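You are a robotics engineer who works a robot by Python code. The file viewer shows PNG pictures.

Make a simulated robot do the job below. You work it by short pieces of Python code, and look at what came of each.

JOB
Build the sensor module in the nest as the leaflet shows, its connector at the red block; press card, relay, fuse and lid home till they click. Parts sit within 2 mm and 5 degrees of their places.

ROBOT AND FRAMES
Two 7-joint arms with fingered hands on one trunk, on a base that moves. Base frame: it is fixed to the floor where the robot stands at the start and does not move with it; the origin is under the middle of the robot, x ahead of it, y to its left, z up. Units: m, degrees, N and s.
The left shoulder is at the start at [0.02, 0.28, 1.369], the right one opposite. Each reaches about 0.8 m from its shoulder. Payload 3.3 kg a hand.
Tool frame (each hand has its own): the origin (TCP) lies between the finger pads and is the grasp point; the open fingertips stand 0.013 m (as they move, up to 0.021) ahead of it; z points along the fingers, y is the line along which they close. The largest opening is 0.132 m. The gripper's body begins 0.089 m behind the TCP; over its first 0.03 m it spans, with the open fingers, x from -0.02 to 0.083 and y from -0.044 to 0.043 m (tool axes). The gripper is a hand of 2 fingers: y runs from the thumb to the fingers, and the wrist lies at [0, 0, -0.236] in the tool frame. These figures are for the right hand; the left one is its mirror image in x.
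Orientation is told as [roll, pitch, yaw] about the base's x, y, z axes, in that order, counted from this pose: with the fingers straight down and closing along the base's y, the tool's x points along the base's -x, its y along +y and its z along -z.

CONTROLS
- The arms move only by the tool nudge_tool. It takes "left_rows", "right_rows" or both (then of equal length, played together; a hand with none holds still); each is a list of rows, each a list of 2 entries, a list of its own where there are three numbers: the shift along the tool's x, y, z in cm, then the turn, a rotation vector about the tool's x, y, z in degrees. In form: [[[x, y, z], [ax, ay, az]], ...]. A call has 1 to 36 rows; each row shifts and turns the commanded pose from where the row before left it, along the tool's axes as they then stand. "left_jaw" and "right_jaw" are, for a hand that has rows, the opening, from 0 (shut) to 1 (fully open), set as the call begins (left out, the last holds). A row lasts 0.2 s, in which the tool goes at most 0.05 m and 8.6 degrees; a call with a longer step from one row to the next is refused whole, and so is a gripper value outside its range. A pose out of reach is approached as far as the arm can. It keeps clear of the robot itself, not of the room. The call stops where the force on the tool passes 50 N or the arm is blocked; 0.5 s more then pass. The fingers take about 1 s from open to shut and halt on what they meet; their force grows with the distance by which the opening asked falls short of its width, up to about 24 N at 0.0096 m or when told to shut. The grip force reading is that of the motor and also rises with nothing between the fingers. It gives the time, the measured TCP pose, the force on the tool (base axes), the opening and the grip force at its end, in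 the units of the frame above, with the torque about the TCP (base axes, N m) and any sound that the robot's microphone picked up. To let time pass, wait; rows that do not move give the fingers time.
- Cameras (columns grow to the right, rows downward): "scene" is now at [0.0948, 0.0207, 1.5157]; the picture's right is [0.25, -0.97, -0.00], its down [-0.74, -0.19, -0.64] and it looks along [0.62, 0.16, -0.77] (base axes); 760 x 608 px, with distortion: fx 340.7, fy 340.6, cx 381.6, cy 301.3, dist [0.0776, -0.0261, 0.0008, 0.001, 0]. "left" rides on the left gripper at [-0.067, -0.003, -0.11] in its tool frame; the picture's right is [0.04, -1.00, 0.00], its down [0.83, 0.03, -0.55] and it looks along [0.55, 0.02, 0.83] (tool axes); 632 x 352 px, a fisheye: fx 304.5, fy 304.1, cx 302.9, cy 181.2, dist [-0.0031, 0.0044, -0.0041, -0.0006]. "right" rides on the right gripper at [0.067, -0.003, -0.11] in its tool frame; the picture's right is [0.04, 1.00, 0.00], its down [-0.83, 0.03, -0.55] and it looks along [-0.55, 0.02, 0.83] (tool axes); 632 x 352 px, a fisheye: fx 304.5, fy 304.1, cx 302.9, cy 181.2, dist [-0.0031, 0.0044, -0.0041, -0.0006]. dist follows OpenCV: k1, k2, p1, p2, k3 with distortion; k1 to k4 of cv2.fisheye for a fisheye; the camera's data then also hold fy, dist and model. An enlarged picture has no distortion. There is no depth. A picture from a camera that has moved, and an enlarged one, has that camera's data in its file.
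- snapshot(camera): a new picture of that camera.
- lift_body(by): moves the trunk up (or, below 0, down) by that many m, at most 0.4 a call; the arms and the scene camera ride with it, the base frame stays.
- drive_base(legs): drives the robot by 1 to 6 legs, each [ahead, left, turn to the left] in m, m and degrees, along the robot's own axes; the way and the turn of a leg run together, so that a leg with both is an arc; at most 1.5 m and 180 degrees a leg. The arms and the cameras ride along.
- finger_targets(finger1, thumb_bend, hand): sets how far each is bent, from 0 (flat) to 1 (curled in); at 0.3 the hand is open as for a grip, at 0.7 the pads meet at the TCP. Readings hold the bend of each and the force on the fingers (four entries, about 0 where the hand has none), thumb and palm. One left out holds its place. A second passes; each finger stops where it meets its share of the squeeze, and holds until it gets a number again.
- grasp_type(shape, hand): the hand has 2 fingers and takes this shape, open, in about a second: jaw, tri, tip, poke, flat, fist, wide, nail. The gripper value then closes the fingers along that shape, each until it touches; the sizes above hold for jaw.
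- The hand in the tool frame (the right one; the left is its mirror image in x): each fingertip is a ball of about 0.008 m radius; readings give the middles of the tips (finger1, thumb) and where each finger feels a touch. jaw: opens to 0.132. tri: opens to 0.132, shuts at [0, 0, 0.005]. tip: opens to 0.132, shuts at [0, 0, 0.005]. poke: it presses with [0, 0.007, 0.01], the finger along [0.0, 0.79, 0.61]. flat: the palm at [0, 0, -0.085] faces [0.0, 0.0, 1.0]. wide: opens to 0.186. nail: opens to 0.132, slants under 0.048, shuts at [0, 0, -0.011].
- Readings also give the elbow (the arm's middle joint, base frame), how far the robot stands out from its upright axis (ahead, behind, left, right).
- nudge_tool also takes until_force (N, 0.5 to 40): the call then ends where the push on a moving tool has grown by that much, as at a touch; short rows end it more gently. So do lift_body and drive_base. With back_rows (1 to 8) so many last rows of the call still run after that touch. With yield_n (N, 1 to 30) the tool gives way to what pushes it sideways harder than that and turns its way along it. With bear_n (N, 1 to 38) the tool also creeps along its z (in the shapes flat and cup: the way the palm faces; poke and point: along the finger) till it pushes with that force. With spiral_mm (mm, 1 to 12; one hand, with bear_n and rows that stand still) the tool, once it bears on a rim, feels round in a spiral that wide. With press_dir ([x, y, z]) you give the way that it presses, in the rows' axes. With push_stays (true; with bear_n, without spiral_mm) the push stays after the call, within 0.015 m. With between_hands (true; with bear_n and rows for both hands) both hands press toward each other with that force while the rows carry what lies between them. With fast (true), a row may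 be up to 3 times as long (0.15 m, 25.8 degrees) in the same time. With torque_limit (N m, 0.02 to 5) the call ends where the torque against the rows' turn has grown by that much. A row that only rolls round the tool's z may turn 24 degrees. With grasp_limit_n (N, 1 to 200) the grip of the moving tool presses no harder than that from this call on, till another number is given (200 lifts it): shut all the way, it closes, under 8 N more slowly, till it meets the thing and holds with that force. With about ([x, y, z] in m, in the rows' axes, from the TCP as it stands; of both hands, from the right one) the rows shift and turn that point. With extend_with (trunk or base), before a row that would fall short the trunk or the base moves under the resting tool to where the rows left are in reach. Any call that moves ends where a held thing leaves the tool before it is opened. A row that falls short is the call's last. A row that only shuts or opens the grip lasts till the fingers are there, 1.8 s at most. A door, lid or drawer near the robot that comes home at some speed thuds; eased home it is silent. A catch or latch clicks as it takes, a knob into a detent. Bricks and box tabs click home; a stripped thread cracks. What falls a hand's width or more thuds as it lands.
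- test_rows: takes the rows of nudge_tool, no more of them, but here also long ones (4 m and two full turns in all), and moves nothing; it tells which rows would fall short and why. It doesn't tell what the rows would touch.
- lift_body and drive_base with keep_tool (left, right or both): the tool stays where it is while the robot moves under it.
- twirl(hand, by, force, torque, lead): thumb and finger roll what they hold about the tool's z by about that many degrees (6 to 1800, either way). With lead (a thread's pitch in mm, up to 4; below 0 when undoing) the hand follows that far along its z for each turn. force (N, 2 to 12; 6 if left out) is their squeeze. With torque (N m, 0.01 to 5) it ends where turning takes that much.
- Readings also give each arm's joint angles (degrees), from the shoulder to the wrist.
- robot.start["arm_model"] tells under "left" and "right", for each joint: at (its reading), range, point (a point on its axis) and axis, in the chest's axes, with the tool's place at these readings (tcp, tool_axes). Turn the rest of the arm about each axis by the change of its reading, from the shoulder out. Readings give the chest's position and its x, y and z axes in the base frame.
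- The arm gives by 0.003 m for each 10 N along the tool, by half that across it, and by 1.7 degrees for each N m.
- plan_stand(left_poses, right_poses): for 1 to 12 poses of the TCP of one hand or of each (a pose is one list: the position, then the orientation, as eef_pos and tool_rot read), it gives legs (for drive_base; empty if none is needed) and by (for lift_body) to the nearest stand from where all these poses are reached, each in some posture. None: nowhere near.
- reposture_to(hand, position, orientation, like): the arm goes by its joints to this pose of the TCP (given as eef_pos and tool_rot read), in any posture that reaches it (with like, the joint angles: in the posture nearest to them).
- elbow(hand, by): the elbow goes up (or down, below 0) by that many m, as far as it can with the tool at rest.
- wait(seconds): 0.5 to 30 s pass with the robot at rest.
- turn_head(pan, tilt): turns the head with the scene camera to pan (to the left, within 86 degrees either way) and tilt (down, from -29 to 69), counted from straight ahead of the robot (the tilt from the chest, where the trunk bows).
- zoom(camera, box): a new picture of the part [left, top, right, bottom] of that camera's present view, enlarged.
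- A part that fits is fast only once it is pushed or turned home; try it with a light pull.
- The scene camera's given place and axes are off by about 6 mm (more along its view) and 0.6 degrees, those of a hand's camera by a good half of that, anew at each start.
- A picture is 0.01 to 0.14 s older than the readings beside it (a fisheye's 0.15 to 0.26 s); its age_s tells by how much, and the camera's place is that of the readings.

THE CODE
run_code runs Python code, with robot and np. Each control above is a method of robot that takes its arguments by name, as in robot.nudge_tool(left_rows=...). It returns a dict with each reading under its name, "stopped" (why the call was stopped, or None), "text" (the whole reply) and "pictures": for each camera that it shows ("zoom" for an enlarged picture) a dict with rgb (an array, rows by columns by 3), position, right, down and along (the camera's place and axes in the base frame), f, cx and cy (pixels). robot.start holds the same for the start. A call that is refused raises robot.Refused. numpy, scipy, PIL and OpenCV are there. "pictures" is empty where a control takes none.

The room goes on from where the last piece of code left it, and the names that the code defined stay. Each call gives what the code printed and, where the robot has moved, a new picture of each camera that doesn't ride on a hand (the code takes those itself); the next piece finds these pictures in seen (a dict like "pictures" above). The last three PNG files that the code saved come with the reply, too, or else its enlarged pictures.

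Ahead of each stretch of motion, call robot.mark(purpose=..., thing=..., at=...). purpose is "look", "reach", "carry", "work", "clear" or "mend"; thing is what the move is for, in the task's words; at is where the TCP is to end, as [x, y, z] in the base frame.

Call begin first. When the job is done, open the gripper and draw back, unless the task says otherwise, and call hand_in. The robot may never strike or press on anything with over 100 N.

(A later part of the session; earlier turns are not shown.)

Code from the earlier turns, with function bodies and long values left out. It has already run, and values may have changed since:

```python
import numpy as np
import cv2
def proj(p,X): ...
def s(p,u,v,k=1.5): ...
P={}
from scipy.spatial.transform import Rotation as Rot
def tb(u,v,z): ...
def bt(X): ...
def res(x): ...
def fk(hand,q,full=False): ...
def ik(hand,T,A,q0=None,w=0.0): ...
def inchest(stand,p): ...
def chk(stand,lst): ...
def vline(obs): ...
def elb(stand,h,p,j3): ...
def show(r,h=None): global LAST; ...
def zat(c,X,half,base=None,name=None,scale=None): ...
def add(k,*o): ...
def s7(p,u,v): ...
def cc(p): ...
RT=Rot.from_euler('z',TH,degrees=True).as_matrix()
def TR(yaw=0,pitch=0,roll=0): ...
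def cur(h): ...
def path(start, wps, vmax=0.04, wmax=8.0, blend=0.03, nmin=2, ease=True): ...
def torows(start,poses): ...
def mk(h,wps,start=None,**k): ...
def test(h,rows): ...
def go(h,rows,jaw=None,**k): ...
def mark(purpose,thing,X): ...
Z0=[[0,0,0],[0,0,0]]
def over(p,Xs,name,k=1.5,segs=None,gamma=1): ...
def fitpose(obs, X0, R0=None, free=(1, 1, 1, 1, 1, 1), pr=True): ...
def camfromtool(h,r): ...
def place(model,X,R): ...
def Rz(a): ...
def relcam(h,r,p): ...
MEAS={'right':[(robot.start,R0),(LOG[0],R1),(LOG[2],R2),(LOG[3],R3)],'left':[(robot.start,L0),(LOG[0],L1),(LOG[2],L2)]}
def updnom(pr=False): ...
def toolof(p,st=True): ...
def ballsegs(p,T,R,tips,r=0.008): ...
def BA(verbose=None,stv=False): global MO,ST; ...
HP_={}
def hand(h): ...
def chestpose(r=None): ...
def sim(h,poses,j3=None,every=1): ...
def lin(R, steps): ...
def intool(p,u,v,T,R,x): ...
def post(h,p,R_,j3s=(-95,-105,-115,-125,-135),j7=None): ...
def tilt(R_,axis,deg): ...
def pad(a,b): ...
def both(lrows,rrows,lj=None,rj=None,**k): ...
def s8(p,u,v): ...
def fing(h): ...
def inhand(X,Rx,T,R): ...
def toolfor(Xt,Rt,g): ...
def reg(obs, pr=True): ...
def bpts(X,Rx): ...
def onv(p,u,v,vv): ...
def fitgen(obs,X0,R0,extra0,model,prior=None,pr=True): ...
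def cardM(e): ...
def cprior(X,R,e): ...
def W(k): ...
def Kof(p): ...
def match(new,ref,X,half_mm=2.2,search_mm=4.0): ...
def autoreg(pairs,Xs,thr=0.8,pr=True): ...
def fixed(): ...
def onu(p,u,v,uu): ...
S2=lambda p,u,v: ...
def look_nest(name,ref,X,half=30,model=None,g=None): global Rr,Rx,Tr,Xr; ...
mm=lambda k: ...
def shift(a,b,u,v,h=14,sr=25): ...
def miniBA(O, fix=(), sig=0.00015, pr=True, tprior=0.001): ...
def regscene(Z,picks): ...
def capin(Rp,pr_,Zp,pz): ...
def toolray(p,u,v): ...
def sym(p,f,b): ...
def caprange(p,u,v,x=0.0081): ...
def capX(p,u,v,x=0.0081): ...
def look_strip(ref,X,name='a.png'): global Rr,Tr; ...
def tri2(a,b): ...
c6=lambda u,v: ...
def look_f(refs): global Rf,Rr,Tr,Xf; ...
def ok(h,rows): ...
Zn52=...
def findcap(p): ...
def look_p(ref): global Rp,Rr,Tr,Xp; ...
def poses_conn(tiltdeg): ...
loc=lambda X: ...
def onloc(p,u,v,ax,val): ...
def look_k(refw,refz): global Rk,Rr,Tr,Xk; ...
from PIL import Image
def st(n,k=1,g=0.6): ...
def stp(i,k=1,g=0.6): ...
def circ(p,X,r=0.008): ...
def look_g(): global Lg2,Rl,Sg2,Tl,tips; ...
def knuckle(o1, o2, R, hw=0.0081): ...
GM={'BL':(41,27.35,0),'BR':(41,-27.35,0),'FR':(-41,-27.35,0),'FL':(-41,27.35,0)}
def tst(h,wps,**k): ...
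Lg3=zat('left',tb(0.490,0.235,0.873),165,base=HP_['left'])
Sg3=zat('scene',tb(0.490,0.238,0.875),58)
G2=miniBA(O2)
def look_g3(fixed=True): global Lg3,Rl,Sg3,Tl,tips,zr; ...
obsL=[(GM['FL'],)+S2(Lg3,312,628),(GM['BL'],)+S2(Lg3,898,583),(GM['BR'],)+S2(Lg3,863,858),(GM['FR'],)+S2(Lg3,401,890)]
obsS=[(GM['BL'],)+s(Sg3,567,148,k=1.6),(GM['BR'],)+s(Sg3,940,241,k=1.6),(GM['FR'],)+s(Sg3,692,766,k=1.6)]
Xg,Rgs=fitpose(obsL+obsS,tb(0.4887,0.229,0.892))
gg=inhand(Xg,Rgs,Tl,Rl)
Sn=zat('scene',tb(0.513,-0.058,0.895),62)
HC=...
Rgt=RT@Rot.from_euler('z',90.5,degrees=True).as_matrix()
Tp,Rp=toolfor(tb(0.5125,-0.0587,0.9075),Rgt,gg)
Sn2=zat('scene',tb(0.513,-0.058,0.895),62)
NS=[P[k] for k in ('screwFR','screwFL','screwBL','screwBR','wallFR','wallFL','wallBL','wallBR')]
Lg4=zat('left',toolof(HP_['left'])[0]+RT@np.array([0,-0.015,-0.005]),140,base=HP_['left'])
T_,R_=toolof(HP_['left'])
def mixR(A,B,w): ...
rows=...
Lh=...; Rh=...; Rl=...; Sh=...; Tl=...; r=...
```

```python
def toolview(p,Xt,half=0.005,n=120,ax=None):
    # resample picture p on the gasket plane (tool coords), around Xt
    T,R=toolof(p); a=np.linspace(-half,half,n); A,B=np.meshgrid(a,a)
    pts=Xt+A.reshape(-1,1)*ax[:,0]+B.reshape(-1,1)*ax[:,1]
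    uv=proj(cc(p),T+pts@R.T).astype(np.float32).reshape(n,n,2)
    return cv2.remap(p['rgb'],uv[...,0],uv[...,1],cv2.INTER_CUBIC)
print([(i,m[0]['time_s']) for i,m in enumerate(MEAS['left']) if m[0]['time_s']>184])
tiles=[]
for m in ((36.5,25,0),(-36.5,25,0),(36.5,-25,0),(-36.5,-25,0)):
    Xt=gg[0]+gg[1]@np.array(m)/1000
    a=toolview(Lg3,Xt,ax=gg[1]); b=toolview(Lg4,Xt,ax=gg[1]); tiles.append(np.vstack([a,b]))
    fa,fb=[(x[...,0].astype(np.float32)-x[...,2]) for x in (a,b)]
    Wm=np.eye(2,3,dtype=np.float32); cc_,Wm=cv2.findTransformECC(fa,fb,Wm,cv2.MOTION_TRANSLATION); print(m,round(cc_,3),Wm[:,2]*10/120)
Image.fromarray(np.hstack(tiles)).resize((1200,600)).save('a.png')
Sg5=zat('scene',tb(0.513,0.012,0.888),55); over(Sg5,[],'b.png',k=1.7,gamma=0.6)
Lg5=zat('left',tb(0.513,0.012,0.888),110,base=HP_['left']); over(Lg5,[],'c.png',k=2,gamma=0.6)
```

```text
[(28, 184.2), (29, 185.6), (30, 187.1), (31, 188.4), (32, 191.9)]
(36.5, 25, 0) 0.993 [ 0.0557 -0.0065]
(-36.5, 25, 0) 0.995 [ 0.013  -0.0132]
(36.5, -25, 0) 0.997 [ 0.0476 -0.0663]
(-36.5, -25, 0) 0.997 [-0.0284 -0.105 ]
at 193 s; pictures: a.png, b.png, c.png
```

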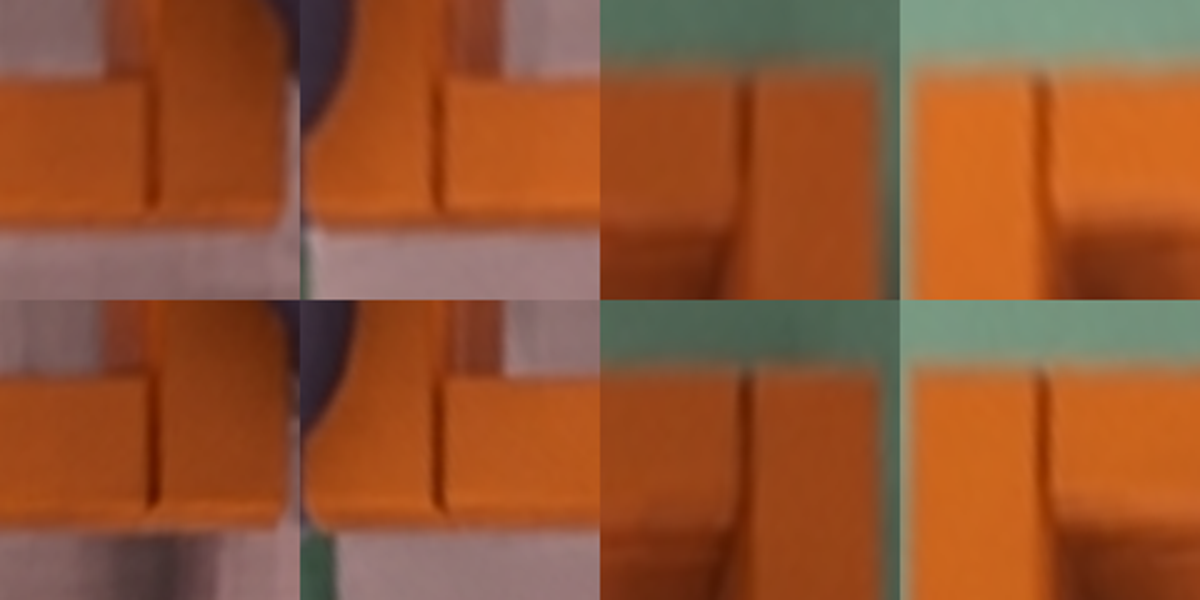

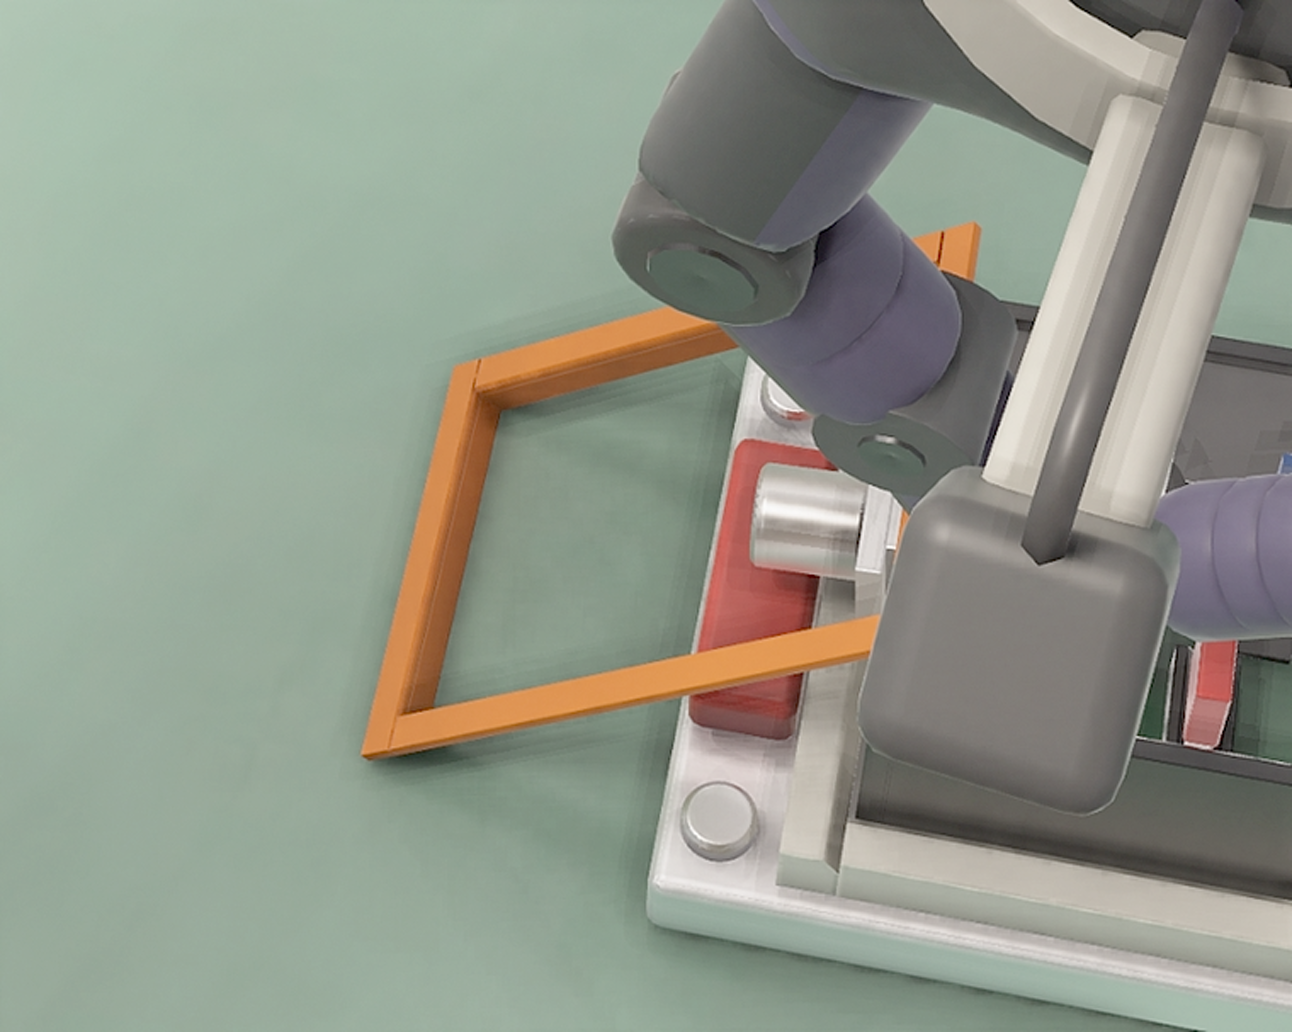

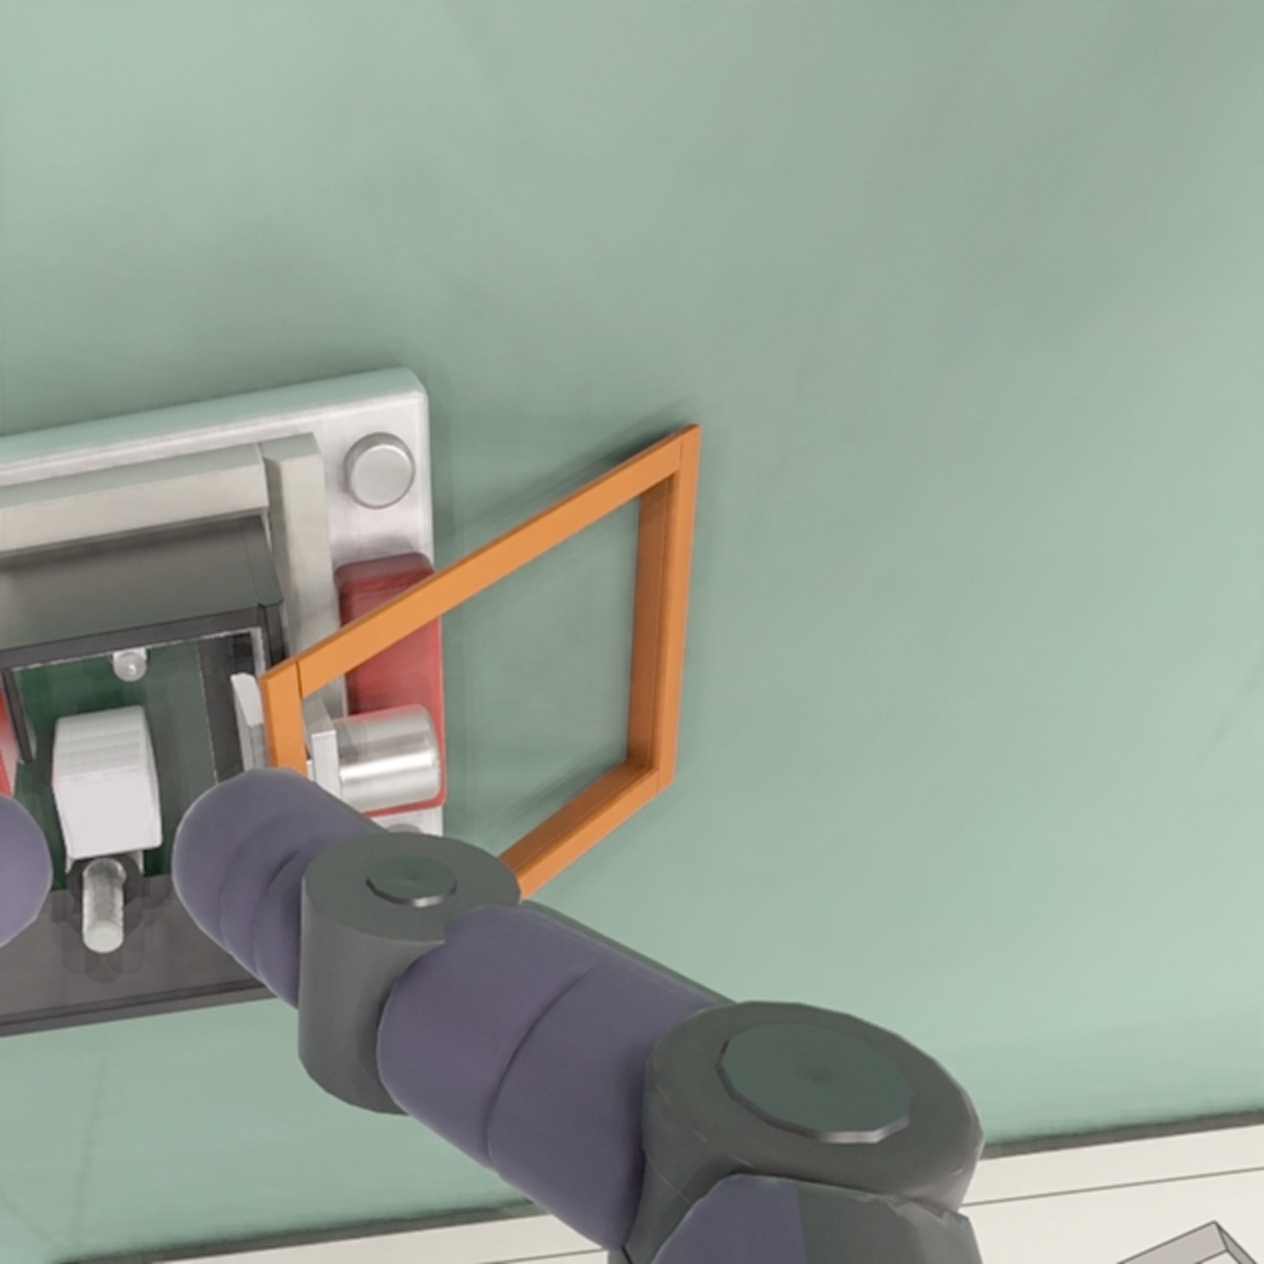

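```python
O3={'screwFL':[S2(Lh,1032,294),S2(Lg5,379,472),s(Sh,170,730,k=1.7),s(Sg5,718,817,k=1.7),s(Sn2,177,710,k=1.7)],
    'screwFR':[S2(Lh,297,418),s(Sh,1047,893,k=1.7),s(Sn2,1052,875,k=1.7)],
    'screwBL':[S2(Lh,1053,626),s(Sn2,246,329,k=1.7)],
    'hFR':[S2(Lh,335,509),S2(Rh,966,324),s(Sh,980,753,k=1.7),s(Sn2,988,736,k=1.7)],
    'hBR':[S2(Lh,475,811),S2(Rh,333,314),s(Sn2,995,348,k=1.7)],
    'hFL':[S2(Lh,947,404),s(Sn2,316,618,k=1.7)],
    'pipe':[S2(Lh,795,692),S2(Rh,497,670),s(Sn2,569,367,k=1.7)],
    'gLF':[S2(Lg5,699,426),s(Sg5,362,753,k=1.7)],'gLB':[S2(Lg5,674,779),s(Sg5,453,367,k=1.7)],
    'gRB':[S2(Lh,974,802),s(Sg5,975,222,k=1.7),S2(Rh,320,912),s(Sh,402,200,k=1.7)]}
G3=miniBA(O3)
for k in ('screwFL','screwFR','screwBL'): print(k,bt(P[k])*1000)
obs=[(GM['BL'],)+S2(Lg5,699,426),(GM['BR'],)+S2(Lg5,674,779),(GM['FL'],)+S2(Lg5,260,679),(GM['FL'],)+S2(Lh,930,470),(GM['FR'],)+S2(Lh,974,802),
     (GM['BL'],)+s(Sg5,362,753,k=1.7),(GM['BR'],)+s(Sg5,453,367,k=1.7),(GM['FR'],)+s(Sg5,975,222,k=1.7),(GM['FR'],)+S2(Rh,320,912)]
Xg,Rgs=fitpose(obs,tb(0.52,0.014,0.888),tilt(Rgt,[1,0,0],-33))
Tl,Rl=toolof(HP_['left']); print(bt(Tl)*1000)
```

```text
screwFL [483.18  -2.77 876.27] [0.1  0.02 0.19 0.07 0.27]
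screwFR [ 483.41 -113.91  878.49] [0.   0.03 0.03]
screwBL [539.04  -2.36 880.08] [0.03 0.13]
hFR [485.98 -99.6  907.2 ] [0.03 0.03 0.05 0.17]
hBR [540.32 -98.87 907.4 ] [0.02 0.05 0.25]
hFL [484.69 -18.55 906.48] [0.03 0.13]
pipe [526.82 -45.08 905.56] [0.05 0.04 0.12]
gLF [487.83  40.88 864.87] [0.   0.02]
gLB [541.04  41.55 866.55] [0.01 0.06]
gRB [543.55 -20.81 916.32] [0.07 0.   0.04 0.19]
left [ 0.3   0.36 -0.57] [ 0.4  0.4 -0.5]
left [ 0.02  0.22 -0.1 ] [0.  0.1 0.1]
scene [ 0.02 -0.15  0.01] [-0.3 -0.1  0.2]
scene [-0.   -0.25  0.03] [-0.2 -0.1 -0.2]
scene [-0.02 -0.15 -0.02] [-0.5 -0.3  0.5]
right [-0.32 -0.03  0.66] [ 0.5  0.3 -0.2]
screwFL [483.3785  -2.4223 876.329 ]
screwFR [ 484.3528 -114.3426  876.4629]
screwBL [541.3055  -1.8486 876.4447]
pose tab [515.8  10.1 890. ] rpy [-0.62 39.62 90.73] res [0.24 0.22 0.22 0.25 0.17 0.32 0.39 0.11 0.06]
[494.9453 -39.3297 941.0799]
at 193 s; pictures: none, as the robot has not moved
```

```python
def gpose(extra,along=0.0):
    Rq=tilt(Rgs@np.diag([1,1,1.0])@Rgt.T@TR(90.5),[1,0,0],-extra)
    mid=Xg+Rgs@np.array([along,0,-0.0006]); return mid-Rq@np.array([0,-0.0005,0.0042]),Rq
for extra in (0,3,6):
    Tq,Rq=gpose(extra); g_=inhand(Xg,Rgs,Tq,Rq); Tp,Rp=toolfor(tb(0.5125,-0.0587,0.9075),Rgt,g_)
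    print(extra,bt(Tq)*1000,bt(Tp)*1000,np.round(Rot.from_matrix(RT.T@Rp@TR(90).T@RT).as_euler('xyz',degrees=True),1))
    print('  ',tst('left',[(tb(0.505,0.03,0.945),mixR(Rl,Rq,0.6)),(Tq-Rq[:,2]*0.03,Rq),(Tq,Rq),(Tq+[0,0,0.03],Rq),(tb(0.513,-0.02,0.94),mixR(Rq,Rp,0.6)),(Tp+[0,0,0.02],Rp),(Tp,Rp),(Tp+RT@np.array([0,-0.006,0]),Rp)]))
Tq,Rq=gpose(4)
sim('left',[(Tq-Rq[:,2]*0.03,Rq),(Tq,Rq)])
```

```text
0 [515.2398  12.409  892.7579] [512.     -58.7044 911.1   ] [0.  0.  0.5]
   every row is in reach
3 [515.2398  12.5744 892.6138] [512.0002 -58.4851 911.0945] [-3.   0.   0.6]
   every row is in reach
6 [515.2398  12.7321 892.4613] [512.0001 -58.2664 911.0776] [-6.   0.1  0.6]
   every row is in reach
0 [0.515 0.033 0.914] [ 103.   47. -113.  125.  -30.    4.   -8.] err 0.0 elbow [0.444 0.427 1.194]
1 [0.515 0.013 0.893] [  99.   42. -113.  122.  -28.    1.   -9.] err 0.0 elbow [0.46  0.407 1.181]
at 193 s; pictures: scene
```

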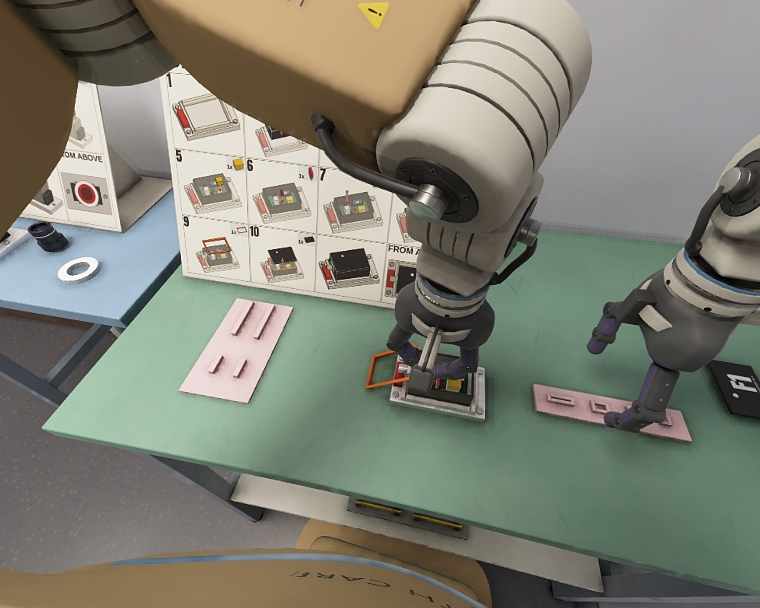

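```python
Tq,Rq=gpose(2)
wps=[(tb(0.506,0.012,0.950),mixR(Rl,Rq,0.55)),(Tq-Rq[:,2]*0.036,mixR(Rl,Rq,0.97)),(Tq-Rq[:,2]*0.014,Rq)]
poses=path((Tl,Rl),wps,vmax=0.03,wmax=8.2,blend=[0.025,0.012])
ring=np.array([Xg+Rgs@(np.array(GM[a])*(1-t)+np.array(GM[b])*t)/1000 for a,b in (('BL','BR'),('BR','FR'),('FR','FL'),('FL','BL')) for t in np.linspace(0,1,30)])
print([round(min(np.linalg.norm(ring-(p_+R_@np.array([0,y,0.005])),axis=1).min() for y in (0.041,-0.041))*1000) for p_,R_ in poses])
rows=torows((Tl,Rl),poses)
mark('mend','gasket',Tq)
if ok('left',rows):
    r=go('left',rows+[Z0]*2,jaw=0.49)
    hand('left'); hand('right')
    GC=[Xg+Rgs@np.array(m)/1000 for m in GM.values()]
    Lq=zat('left',Xg,150,base=HP_['left']); over(Lq,GC+[P['screwFL'],P['screwBL']],'a.png',k=2,gamma=0.6)
    Sq=zat('scene',tb(0.513,0.005,0.89),62); over(Sq,GC+[P['screwFL'],P['screwBL']],'b.png',k=1.7,gamma=0.6)
```

```text
[32, 34, 37, 42, 41, 37, 34, 33, 33, 35, 37, 37, 36, 31, 21, 18]
16 rows: every row is in reach
t 197.2 stopped: None
  left tab [0.5143 0.0238 0.9033] rot [-0.4  41.4  90.45] F [-0.5, 0.6, -0.2] M [-0.04, -0.01, 0.0] w 0.0637 gf 0.1
    q [100.2, 43.1, -110.0, 124.6, -33.6, 1.3, -6.9] elbow [0.4602 0.4141 1.1907] tips [[0.0, 0.0398, 0.0054], [0.0003, -0.0409, 0.0046]]
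   ["left joints allow a turn about the tool's z of: [170.0, -180.0]", 'stops so far: 1']
   chest [ 0.1867 -0.0318  1.1652]
at 197 s; pictures: scene, a.png, b.png
```

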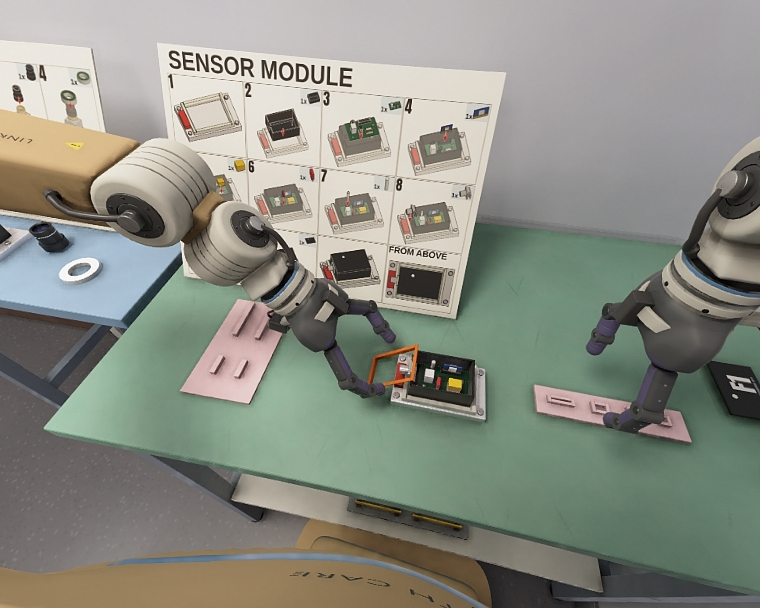

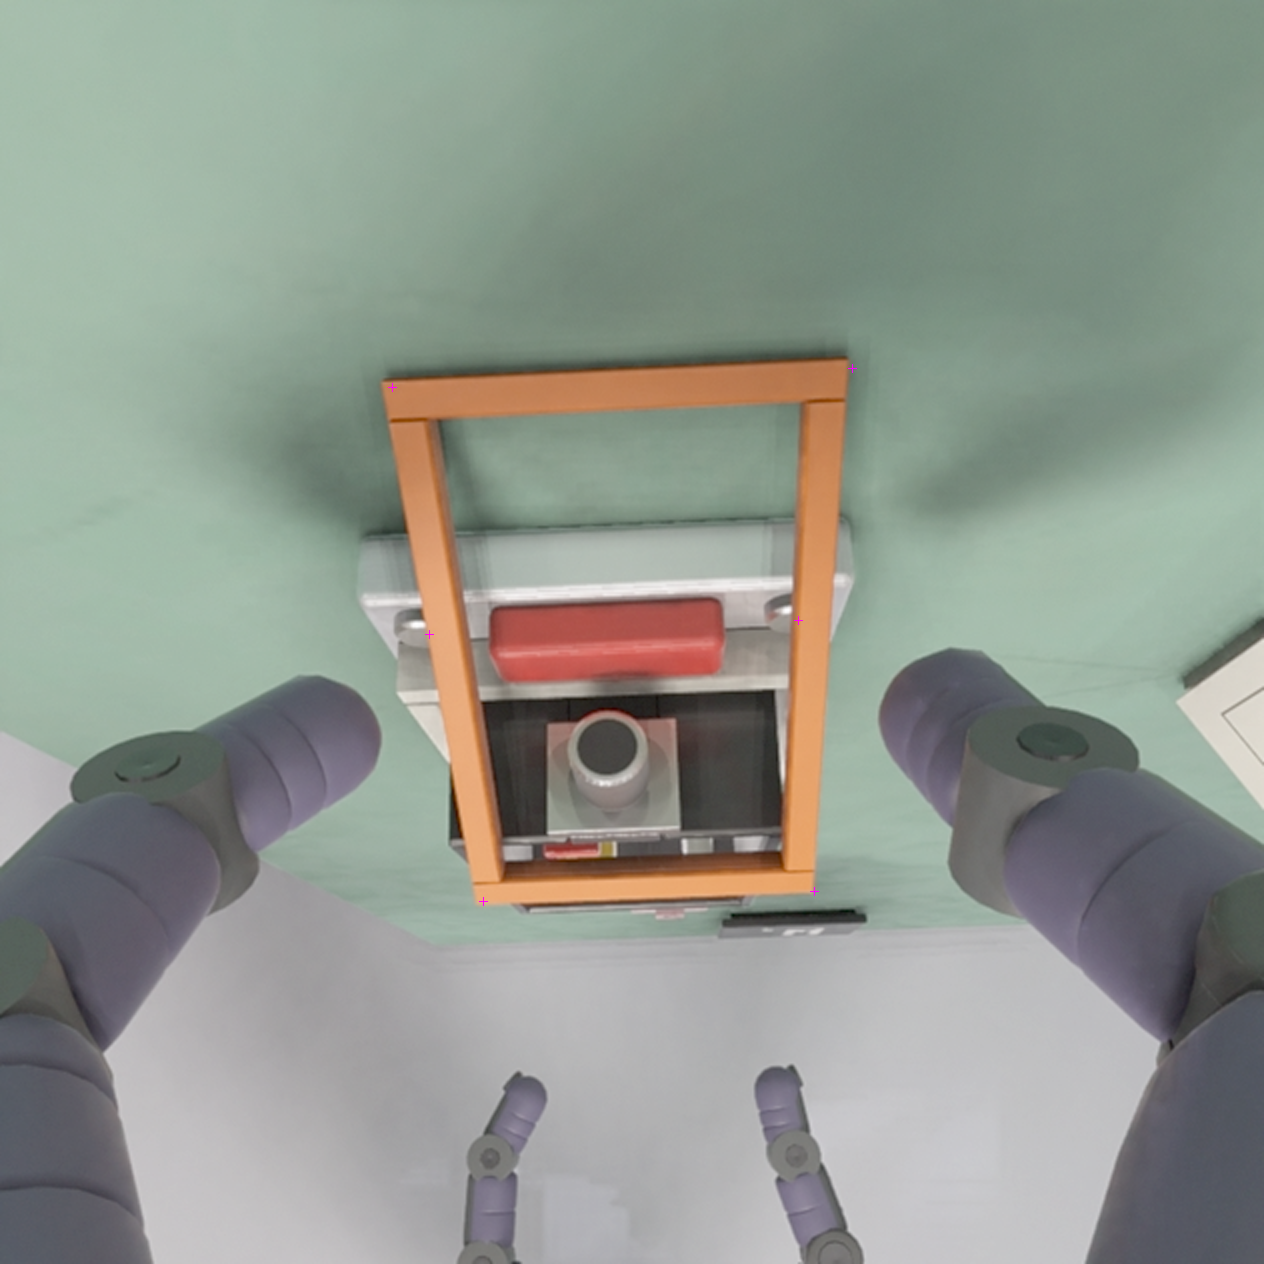

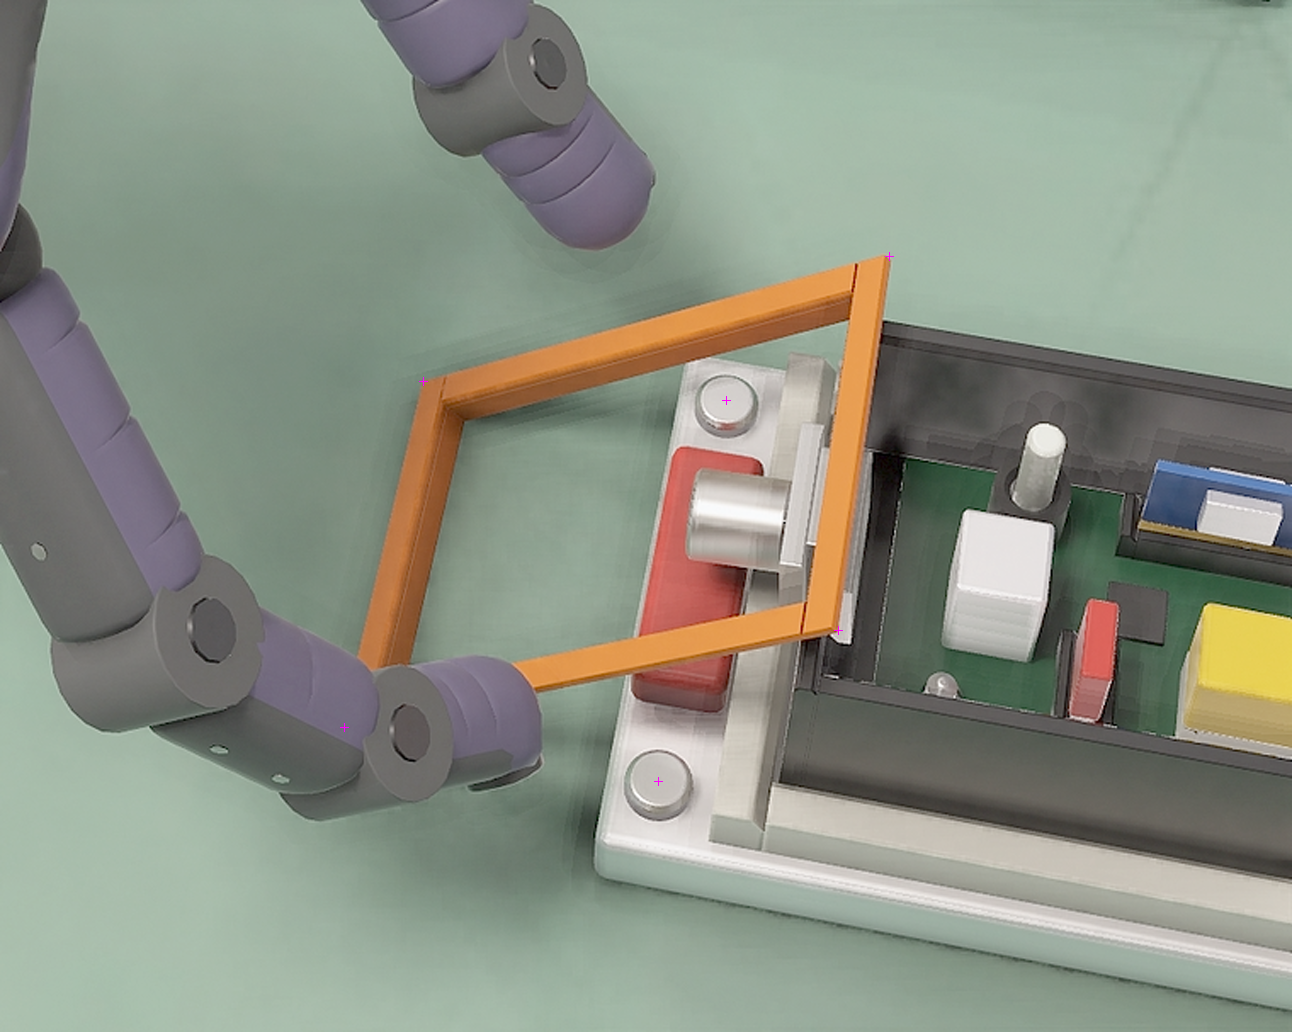

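```python
obsL=[(GM['BL'],)+S2(Lq,383,381),(GM['BR'],)+S2(Lq,847,358),(GM['FR'],)+S2(Lq,815,892),(GM['FL'],)+S2(Lq,476,904)]
Xa,Ra=fitpose(obsL,Xg,Rgs); Tl,Rl=toolof(HP_['left']); ga=inhand(Xa,Ra,Tl,Rl); print(ga[0]*1000,Rot.from_matrix(ga[1]).as_euler('xyz',degrees=True))
obsS=[(GM['BR'],)+s(Sq,423,381,k=1.7),(GM['FR'],)+s(Sq,888,256,k=1.7),(GM['FL'],)+s(Sq,836,631,k=1.7)]
reg([(Xg+Rgs@np.array(m)/1000,p_,u,v) for m,p_,u,v in obsL]); Tl2,Rl2=toolof(HP_['left']); gb=inhand(Xg,Rgs,Tl2,Rl2); print(gb[0]*1000,Rot.from_matrix(gb[1]).as_euler('xyz',degrees=True))
Xb,Rb=fitpose(obsL+obsS,Xg,Rgs); gb=inhand(Xb,Rb,Tl2,Rl2); print(gb[0]*1000,Rot.from_matrix(gb[1]).as_euler('xyz',degrees=True))
tips=[Tl2+Rl2@np.array(t) for t in LAST['left_fingertips']]
for nm,(p1,p2),t in zip(('finger','thumb'),(((147,763),(409,733)),((1053,741),(549,68))),tips):
    K,e=knuckle(S2(Lq,*p1),s(Sq,*p2,k=1.7),Rl2); print(nm,bt(K)*1000,e,'tool',Rl2.T@(K-Tl2)*1000,'to tip',Rl2.T@(t-K)*1000,np.linalg.norm(t-K)*1000)
over(Sq,tips,'b.png',k=1.7,gamma=0.6,segs=[circ(Sq,t) for t in tips])
```

```text
pose tab [515.2  11.8 890.2] rpy [-0.1  40.4  91.05] res [0.09 0.06 0.27 0.29]
[-0.1599 -0.5107 17.4085] [179.8499   1.1211 179.5952]
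reg left [ 0.63 -2.08 -0.39] [ 1.3 -1.2 -0.9] res [0.17 0.39 0.4  0.31]
[-0.2657 -0.5127 16.9496] [179.5684   1.8582 179.7419]
pose tab [515.8  10.2 889.9] rpy [-0.5  39.84 90.81] res [0.29 0.25 0.34 0.18 0.13 0.06 0.19]
[-0.3422 -0.4558 16.9415] [179.6441   1.6403 179.686 ]
finger [463.2795  32.0323 913.911 ] 0.05398001454536711 tool [ -1.0956  51.6249 -16.1032] to tip [  1.0956 -11.8249  21.5032] 24.564539019390242
thumb [560.5153  34.3361 915.8802] 0.02785157092368732 tool [ -1.0324 -45.6405 -17.9527] to tip [ 1.3324  4.7405 22.5527] 23.084028463509696
at 197 s; pictures: b.png
```

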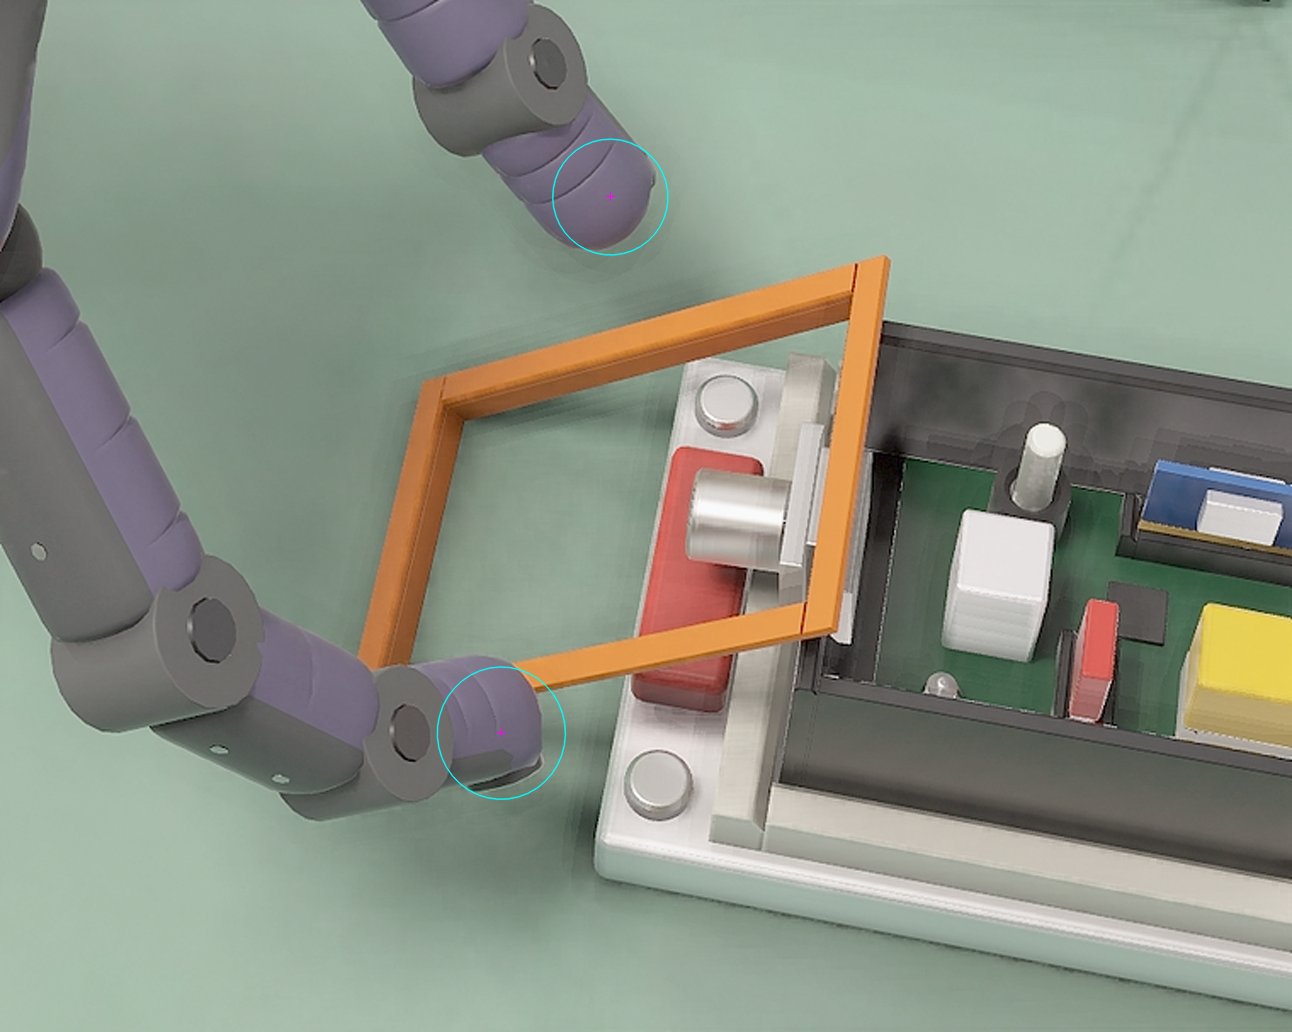

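```python
rows=[[[0,0,d],[0,0,0]] for d in (0.25,0.4,0.35,0.25,0.15)]
r=go('left',rows+[Z0]*3,until_force=3)
hand('left')
Lq0=Lq; Lq=zat('left',Xb,160,base=HP_['left'])
GC=[Xb+Rb@np.array(m)/1000 for m in GM.values()]
autoreg((Lq,Lq0),GC+[Xb+Rb@np.array(m)/1000 for m in ((36.5,25,0),(-36.5,25,0),(36.5,-25,0),(-36.5,-25,0))])
Tl,Rl=toolof(HP_['left']); gb=inhand(Xb,Rb,Tl,Rl); print(gb[0]*1000,Rot.from_matrix(gb[1]).as_euler('xyz',degrees=True))
over(Lq,GC,'a.png',k=2,gamma=0.6)
Sq=zat('scene',tb(0.513,0.005,0.89),62); over(Sq,GC+[P['screwFL'],P['screwBL']],'b.png',k=1.7,gamma=0.6)
```

```text
t 199.0 stopped: None
  left tab [0.5164 0.0146 0.8914] rot [-0.4  41.4  90.45] F [0.3, 0.3, 0.1] M [0.02, -0.02, -0.01] w 0.0637 gf 0.1
    q [98.3, 40.8, -110.1, 123.1, -32.7, -0.4, -7.3] elbow [0.4644 0.4033 1.1838] tips [[0.0, 0.0398, 0.0054], [0.0003, -0.0409, 0.0046]]
   ["left joints allow a turn about the tool's z of: [170.0, -180.0]", 'stops so far: 1']
   chest [ 0.1869 -0.0319  1.1652]
autoreg left 5 pts rms 0.13 [ 0.52 -2.2  -0.26] [ 0.3 -0.9 -0.6]
[-0.9842  0.3396  2.7025] [179.7236   1.6089 179.7308]
at 199 s; pictures: scene, a.png, b.png
```

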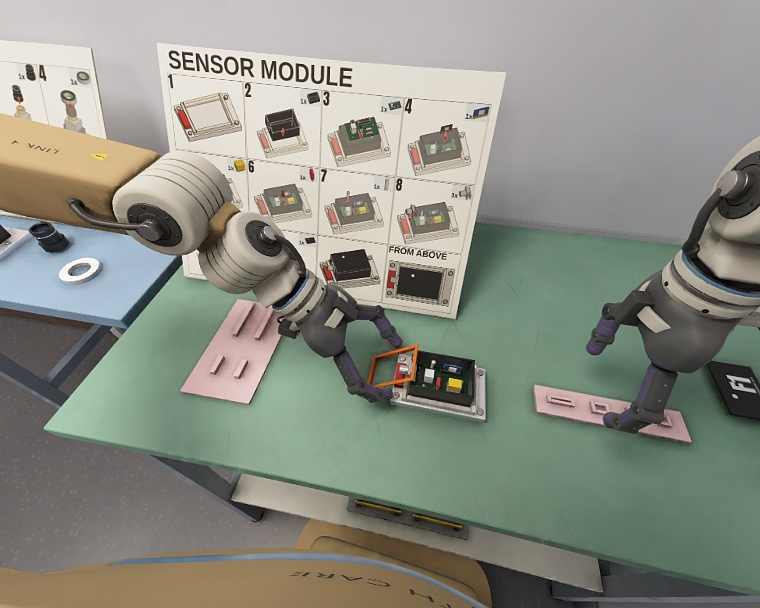

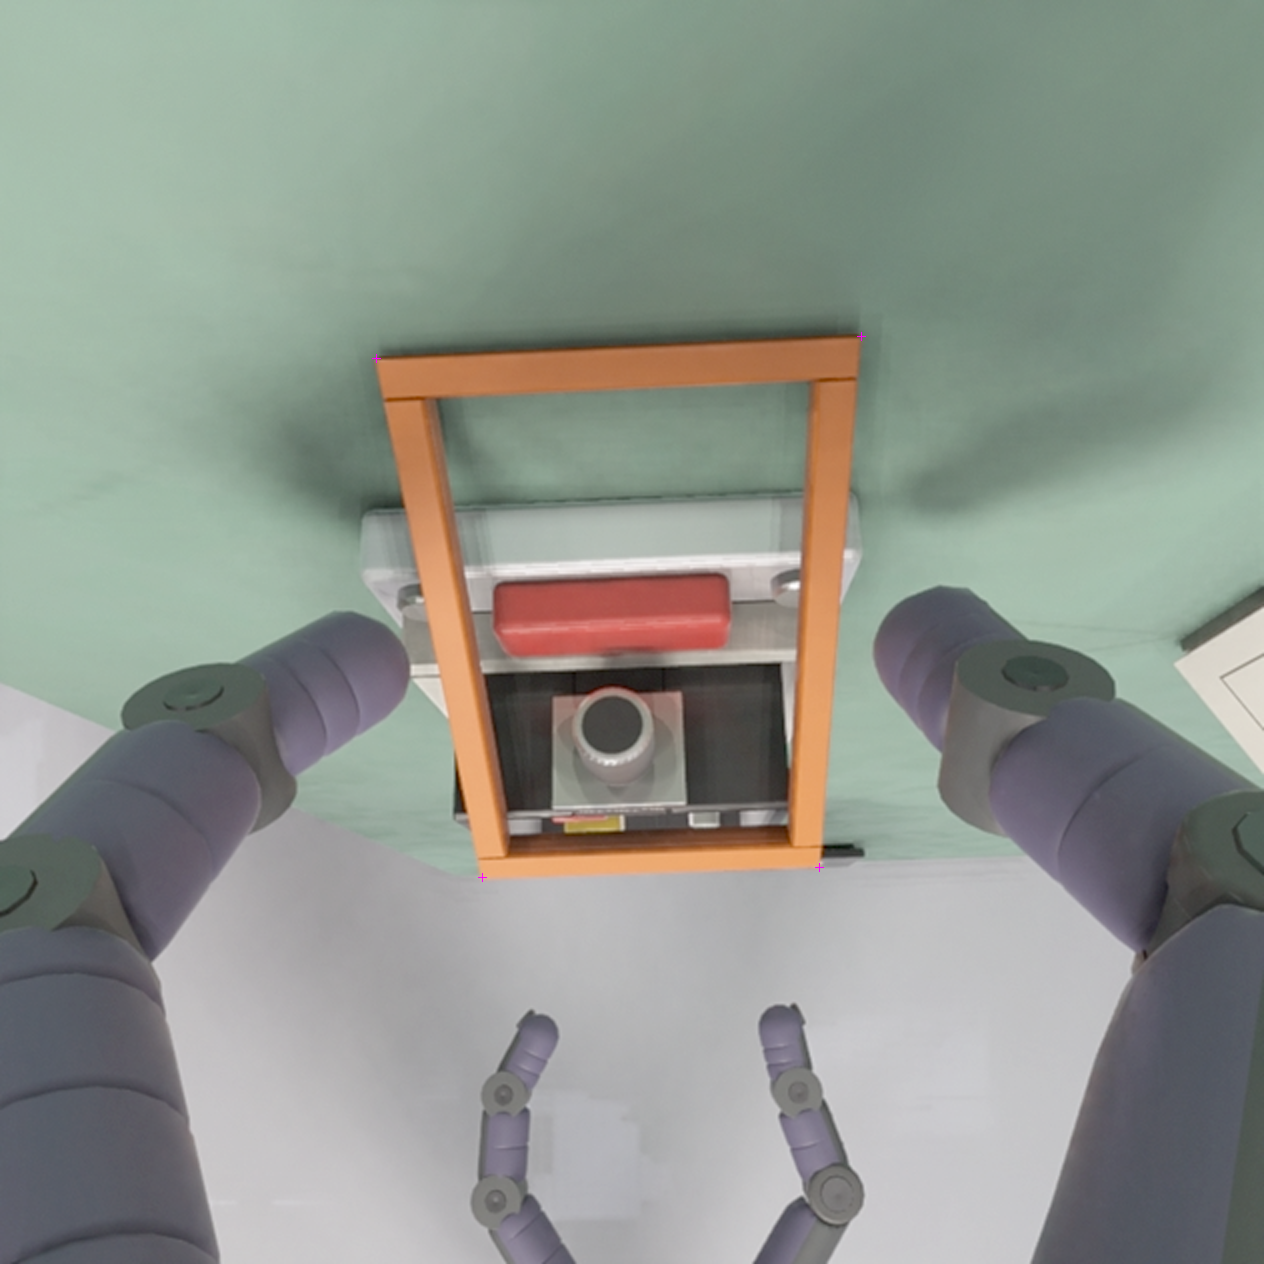

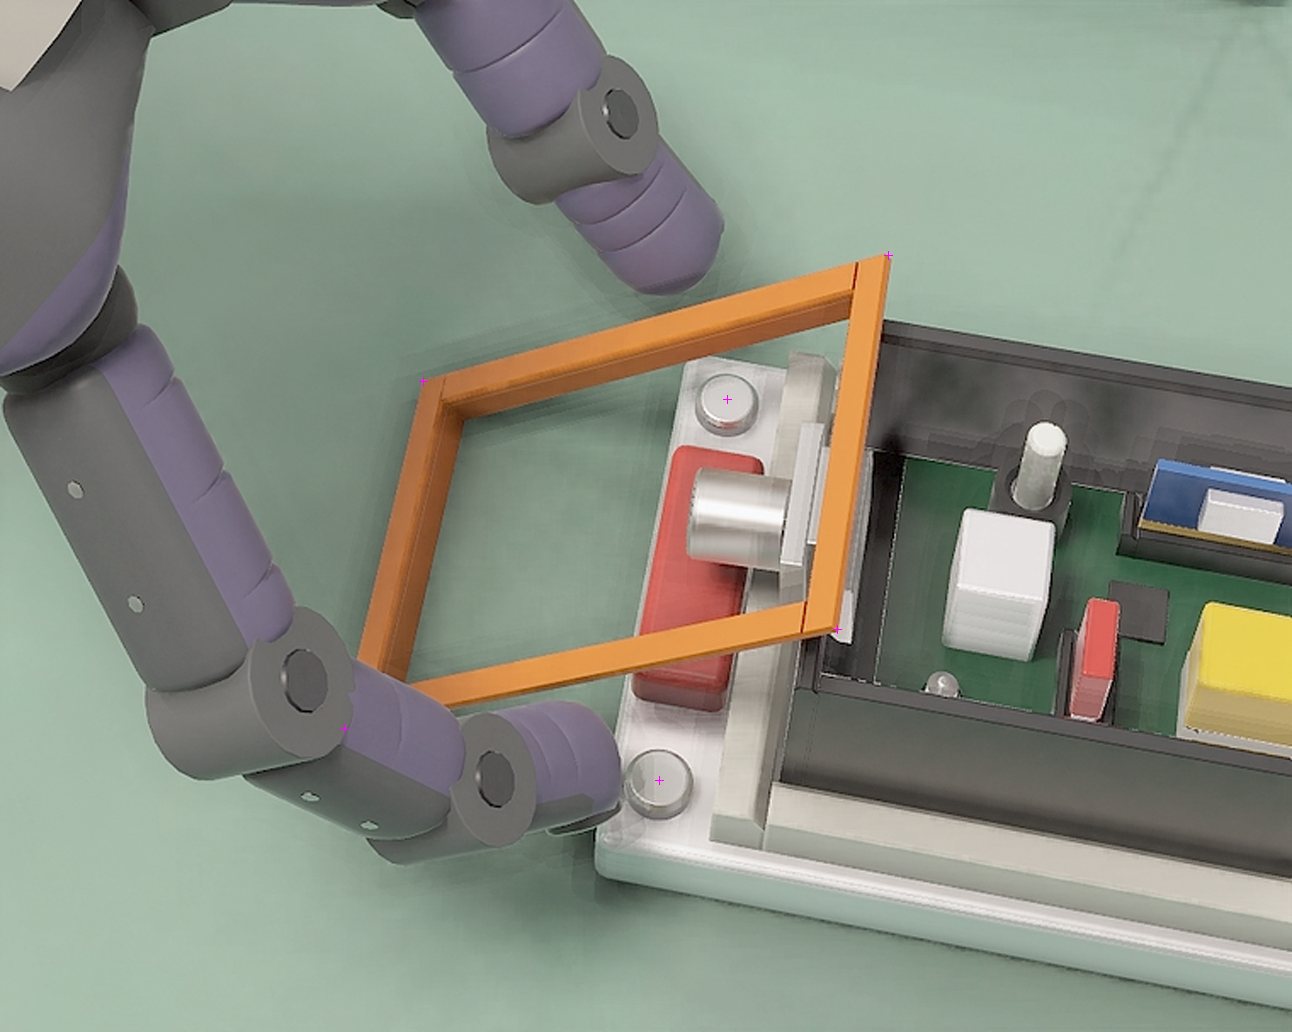

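```python
r=go('left',[[[0,0.09,0],[0,0,0]]]+[Z0]*4,jaw=0.0,grasp_limit_n=6); fing('left')
hand('left')
Lq1=Lq; Lq=zat('left',Xb,160,base=HP_['left'])
over(Lq,GC,'a.png',k=2,gamma=0.6)
Sq=zat('scene',tb(0.513,0.005,0.89),62); over(Sq,GC+[P['screwFL'],P['screwBL']],'b.png',k=1.7,gamma=0.6)
```

```text
t 200.8 stopped: None
  left tab [0.5152 0.0141 0.8918] rot [-0.4  41.4  90.45] F [-1.1, 0.4, 0.8] M [0.01, -0.02, 0.02] w 0.0505 gf 6.2
    q [98.2, 40.8, -110.1, 123.3, -32.7, -0.6, -7.3] elbow [0.4644 0.4033 1.1838] tips [[0.0, 0.0339, 0.0048], [0.0007, -0.0333, 0.0057]]
   ["left joints allow a turn about the tool's z of: [170.0, -180.0]", 'stops so far: 1']
   chest [ 0.1869 -0.0319  1.1652]
   fingers [5.6, 0.0, 0.0, 0.0, 5.8, 0.0] touch [[-0.0003, 0.0287, 0.0045], [-0.0001, -0.0268, 0.0061]] meanF [0.2, 0.39, 0.33]
at 201 s; pictures: scene, a.png, b.png
```

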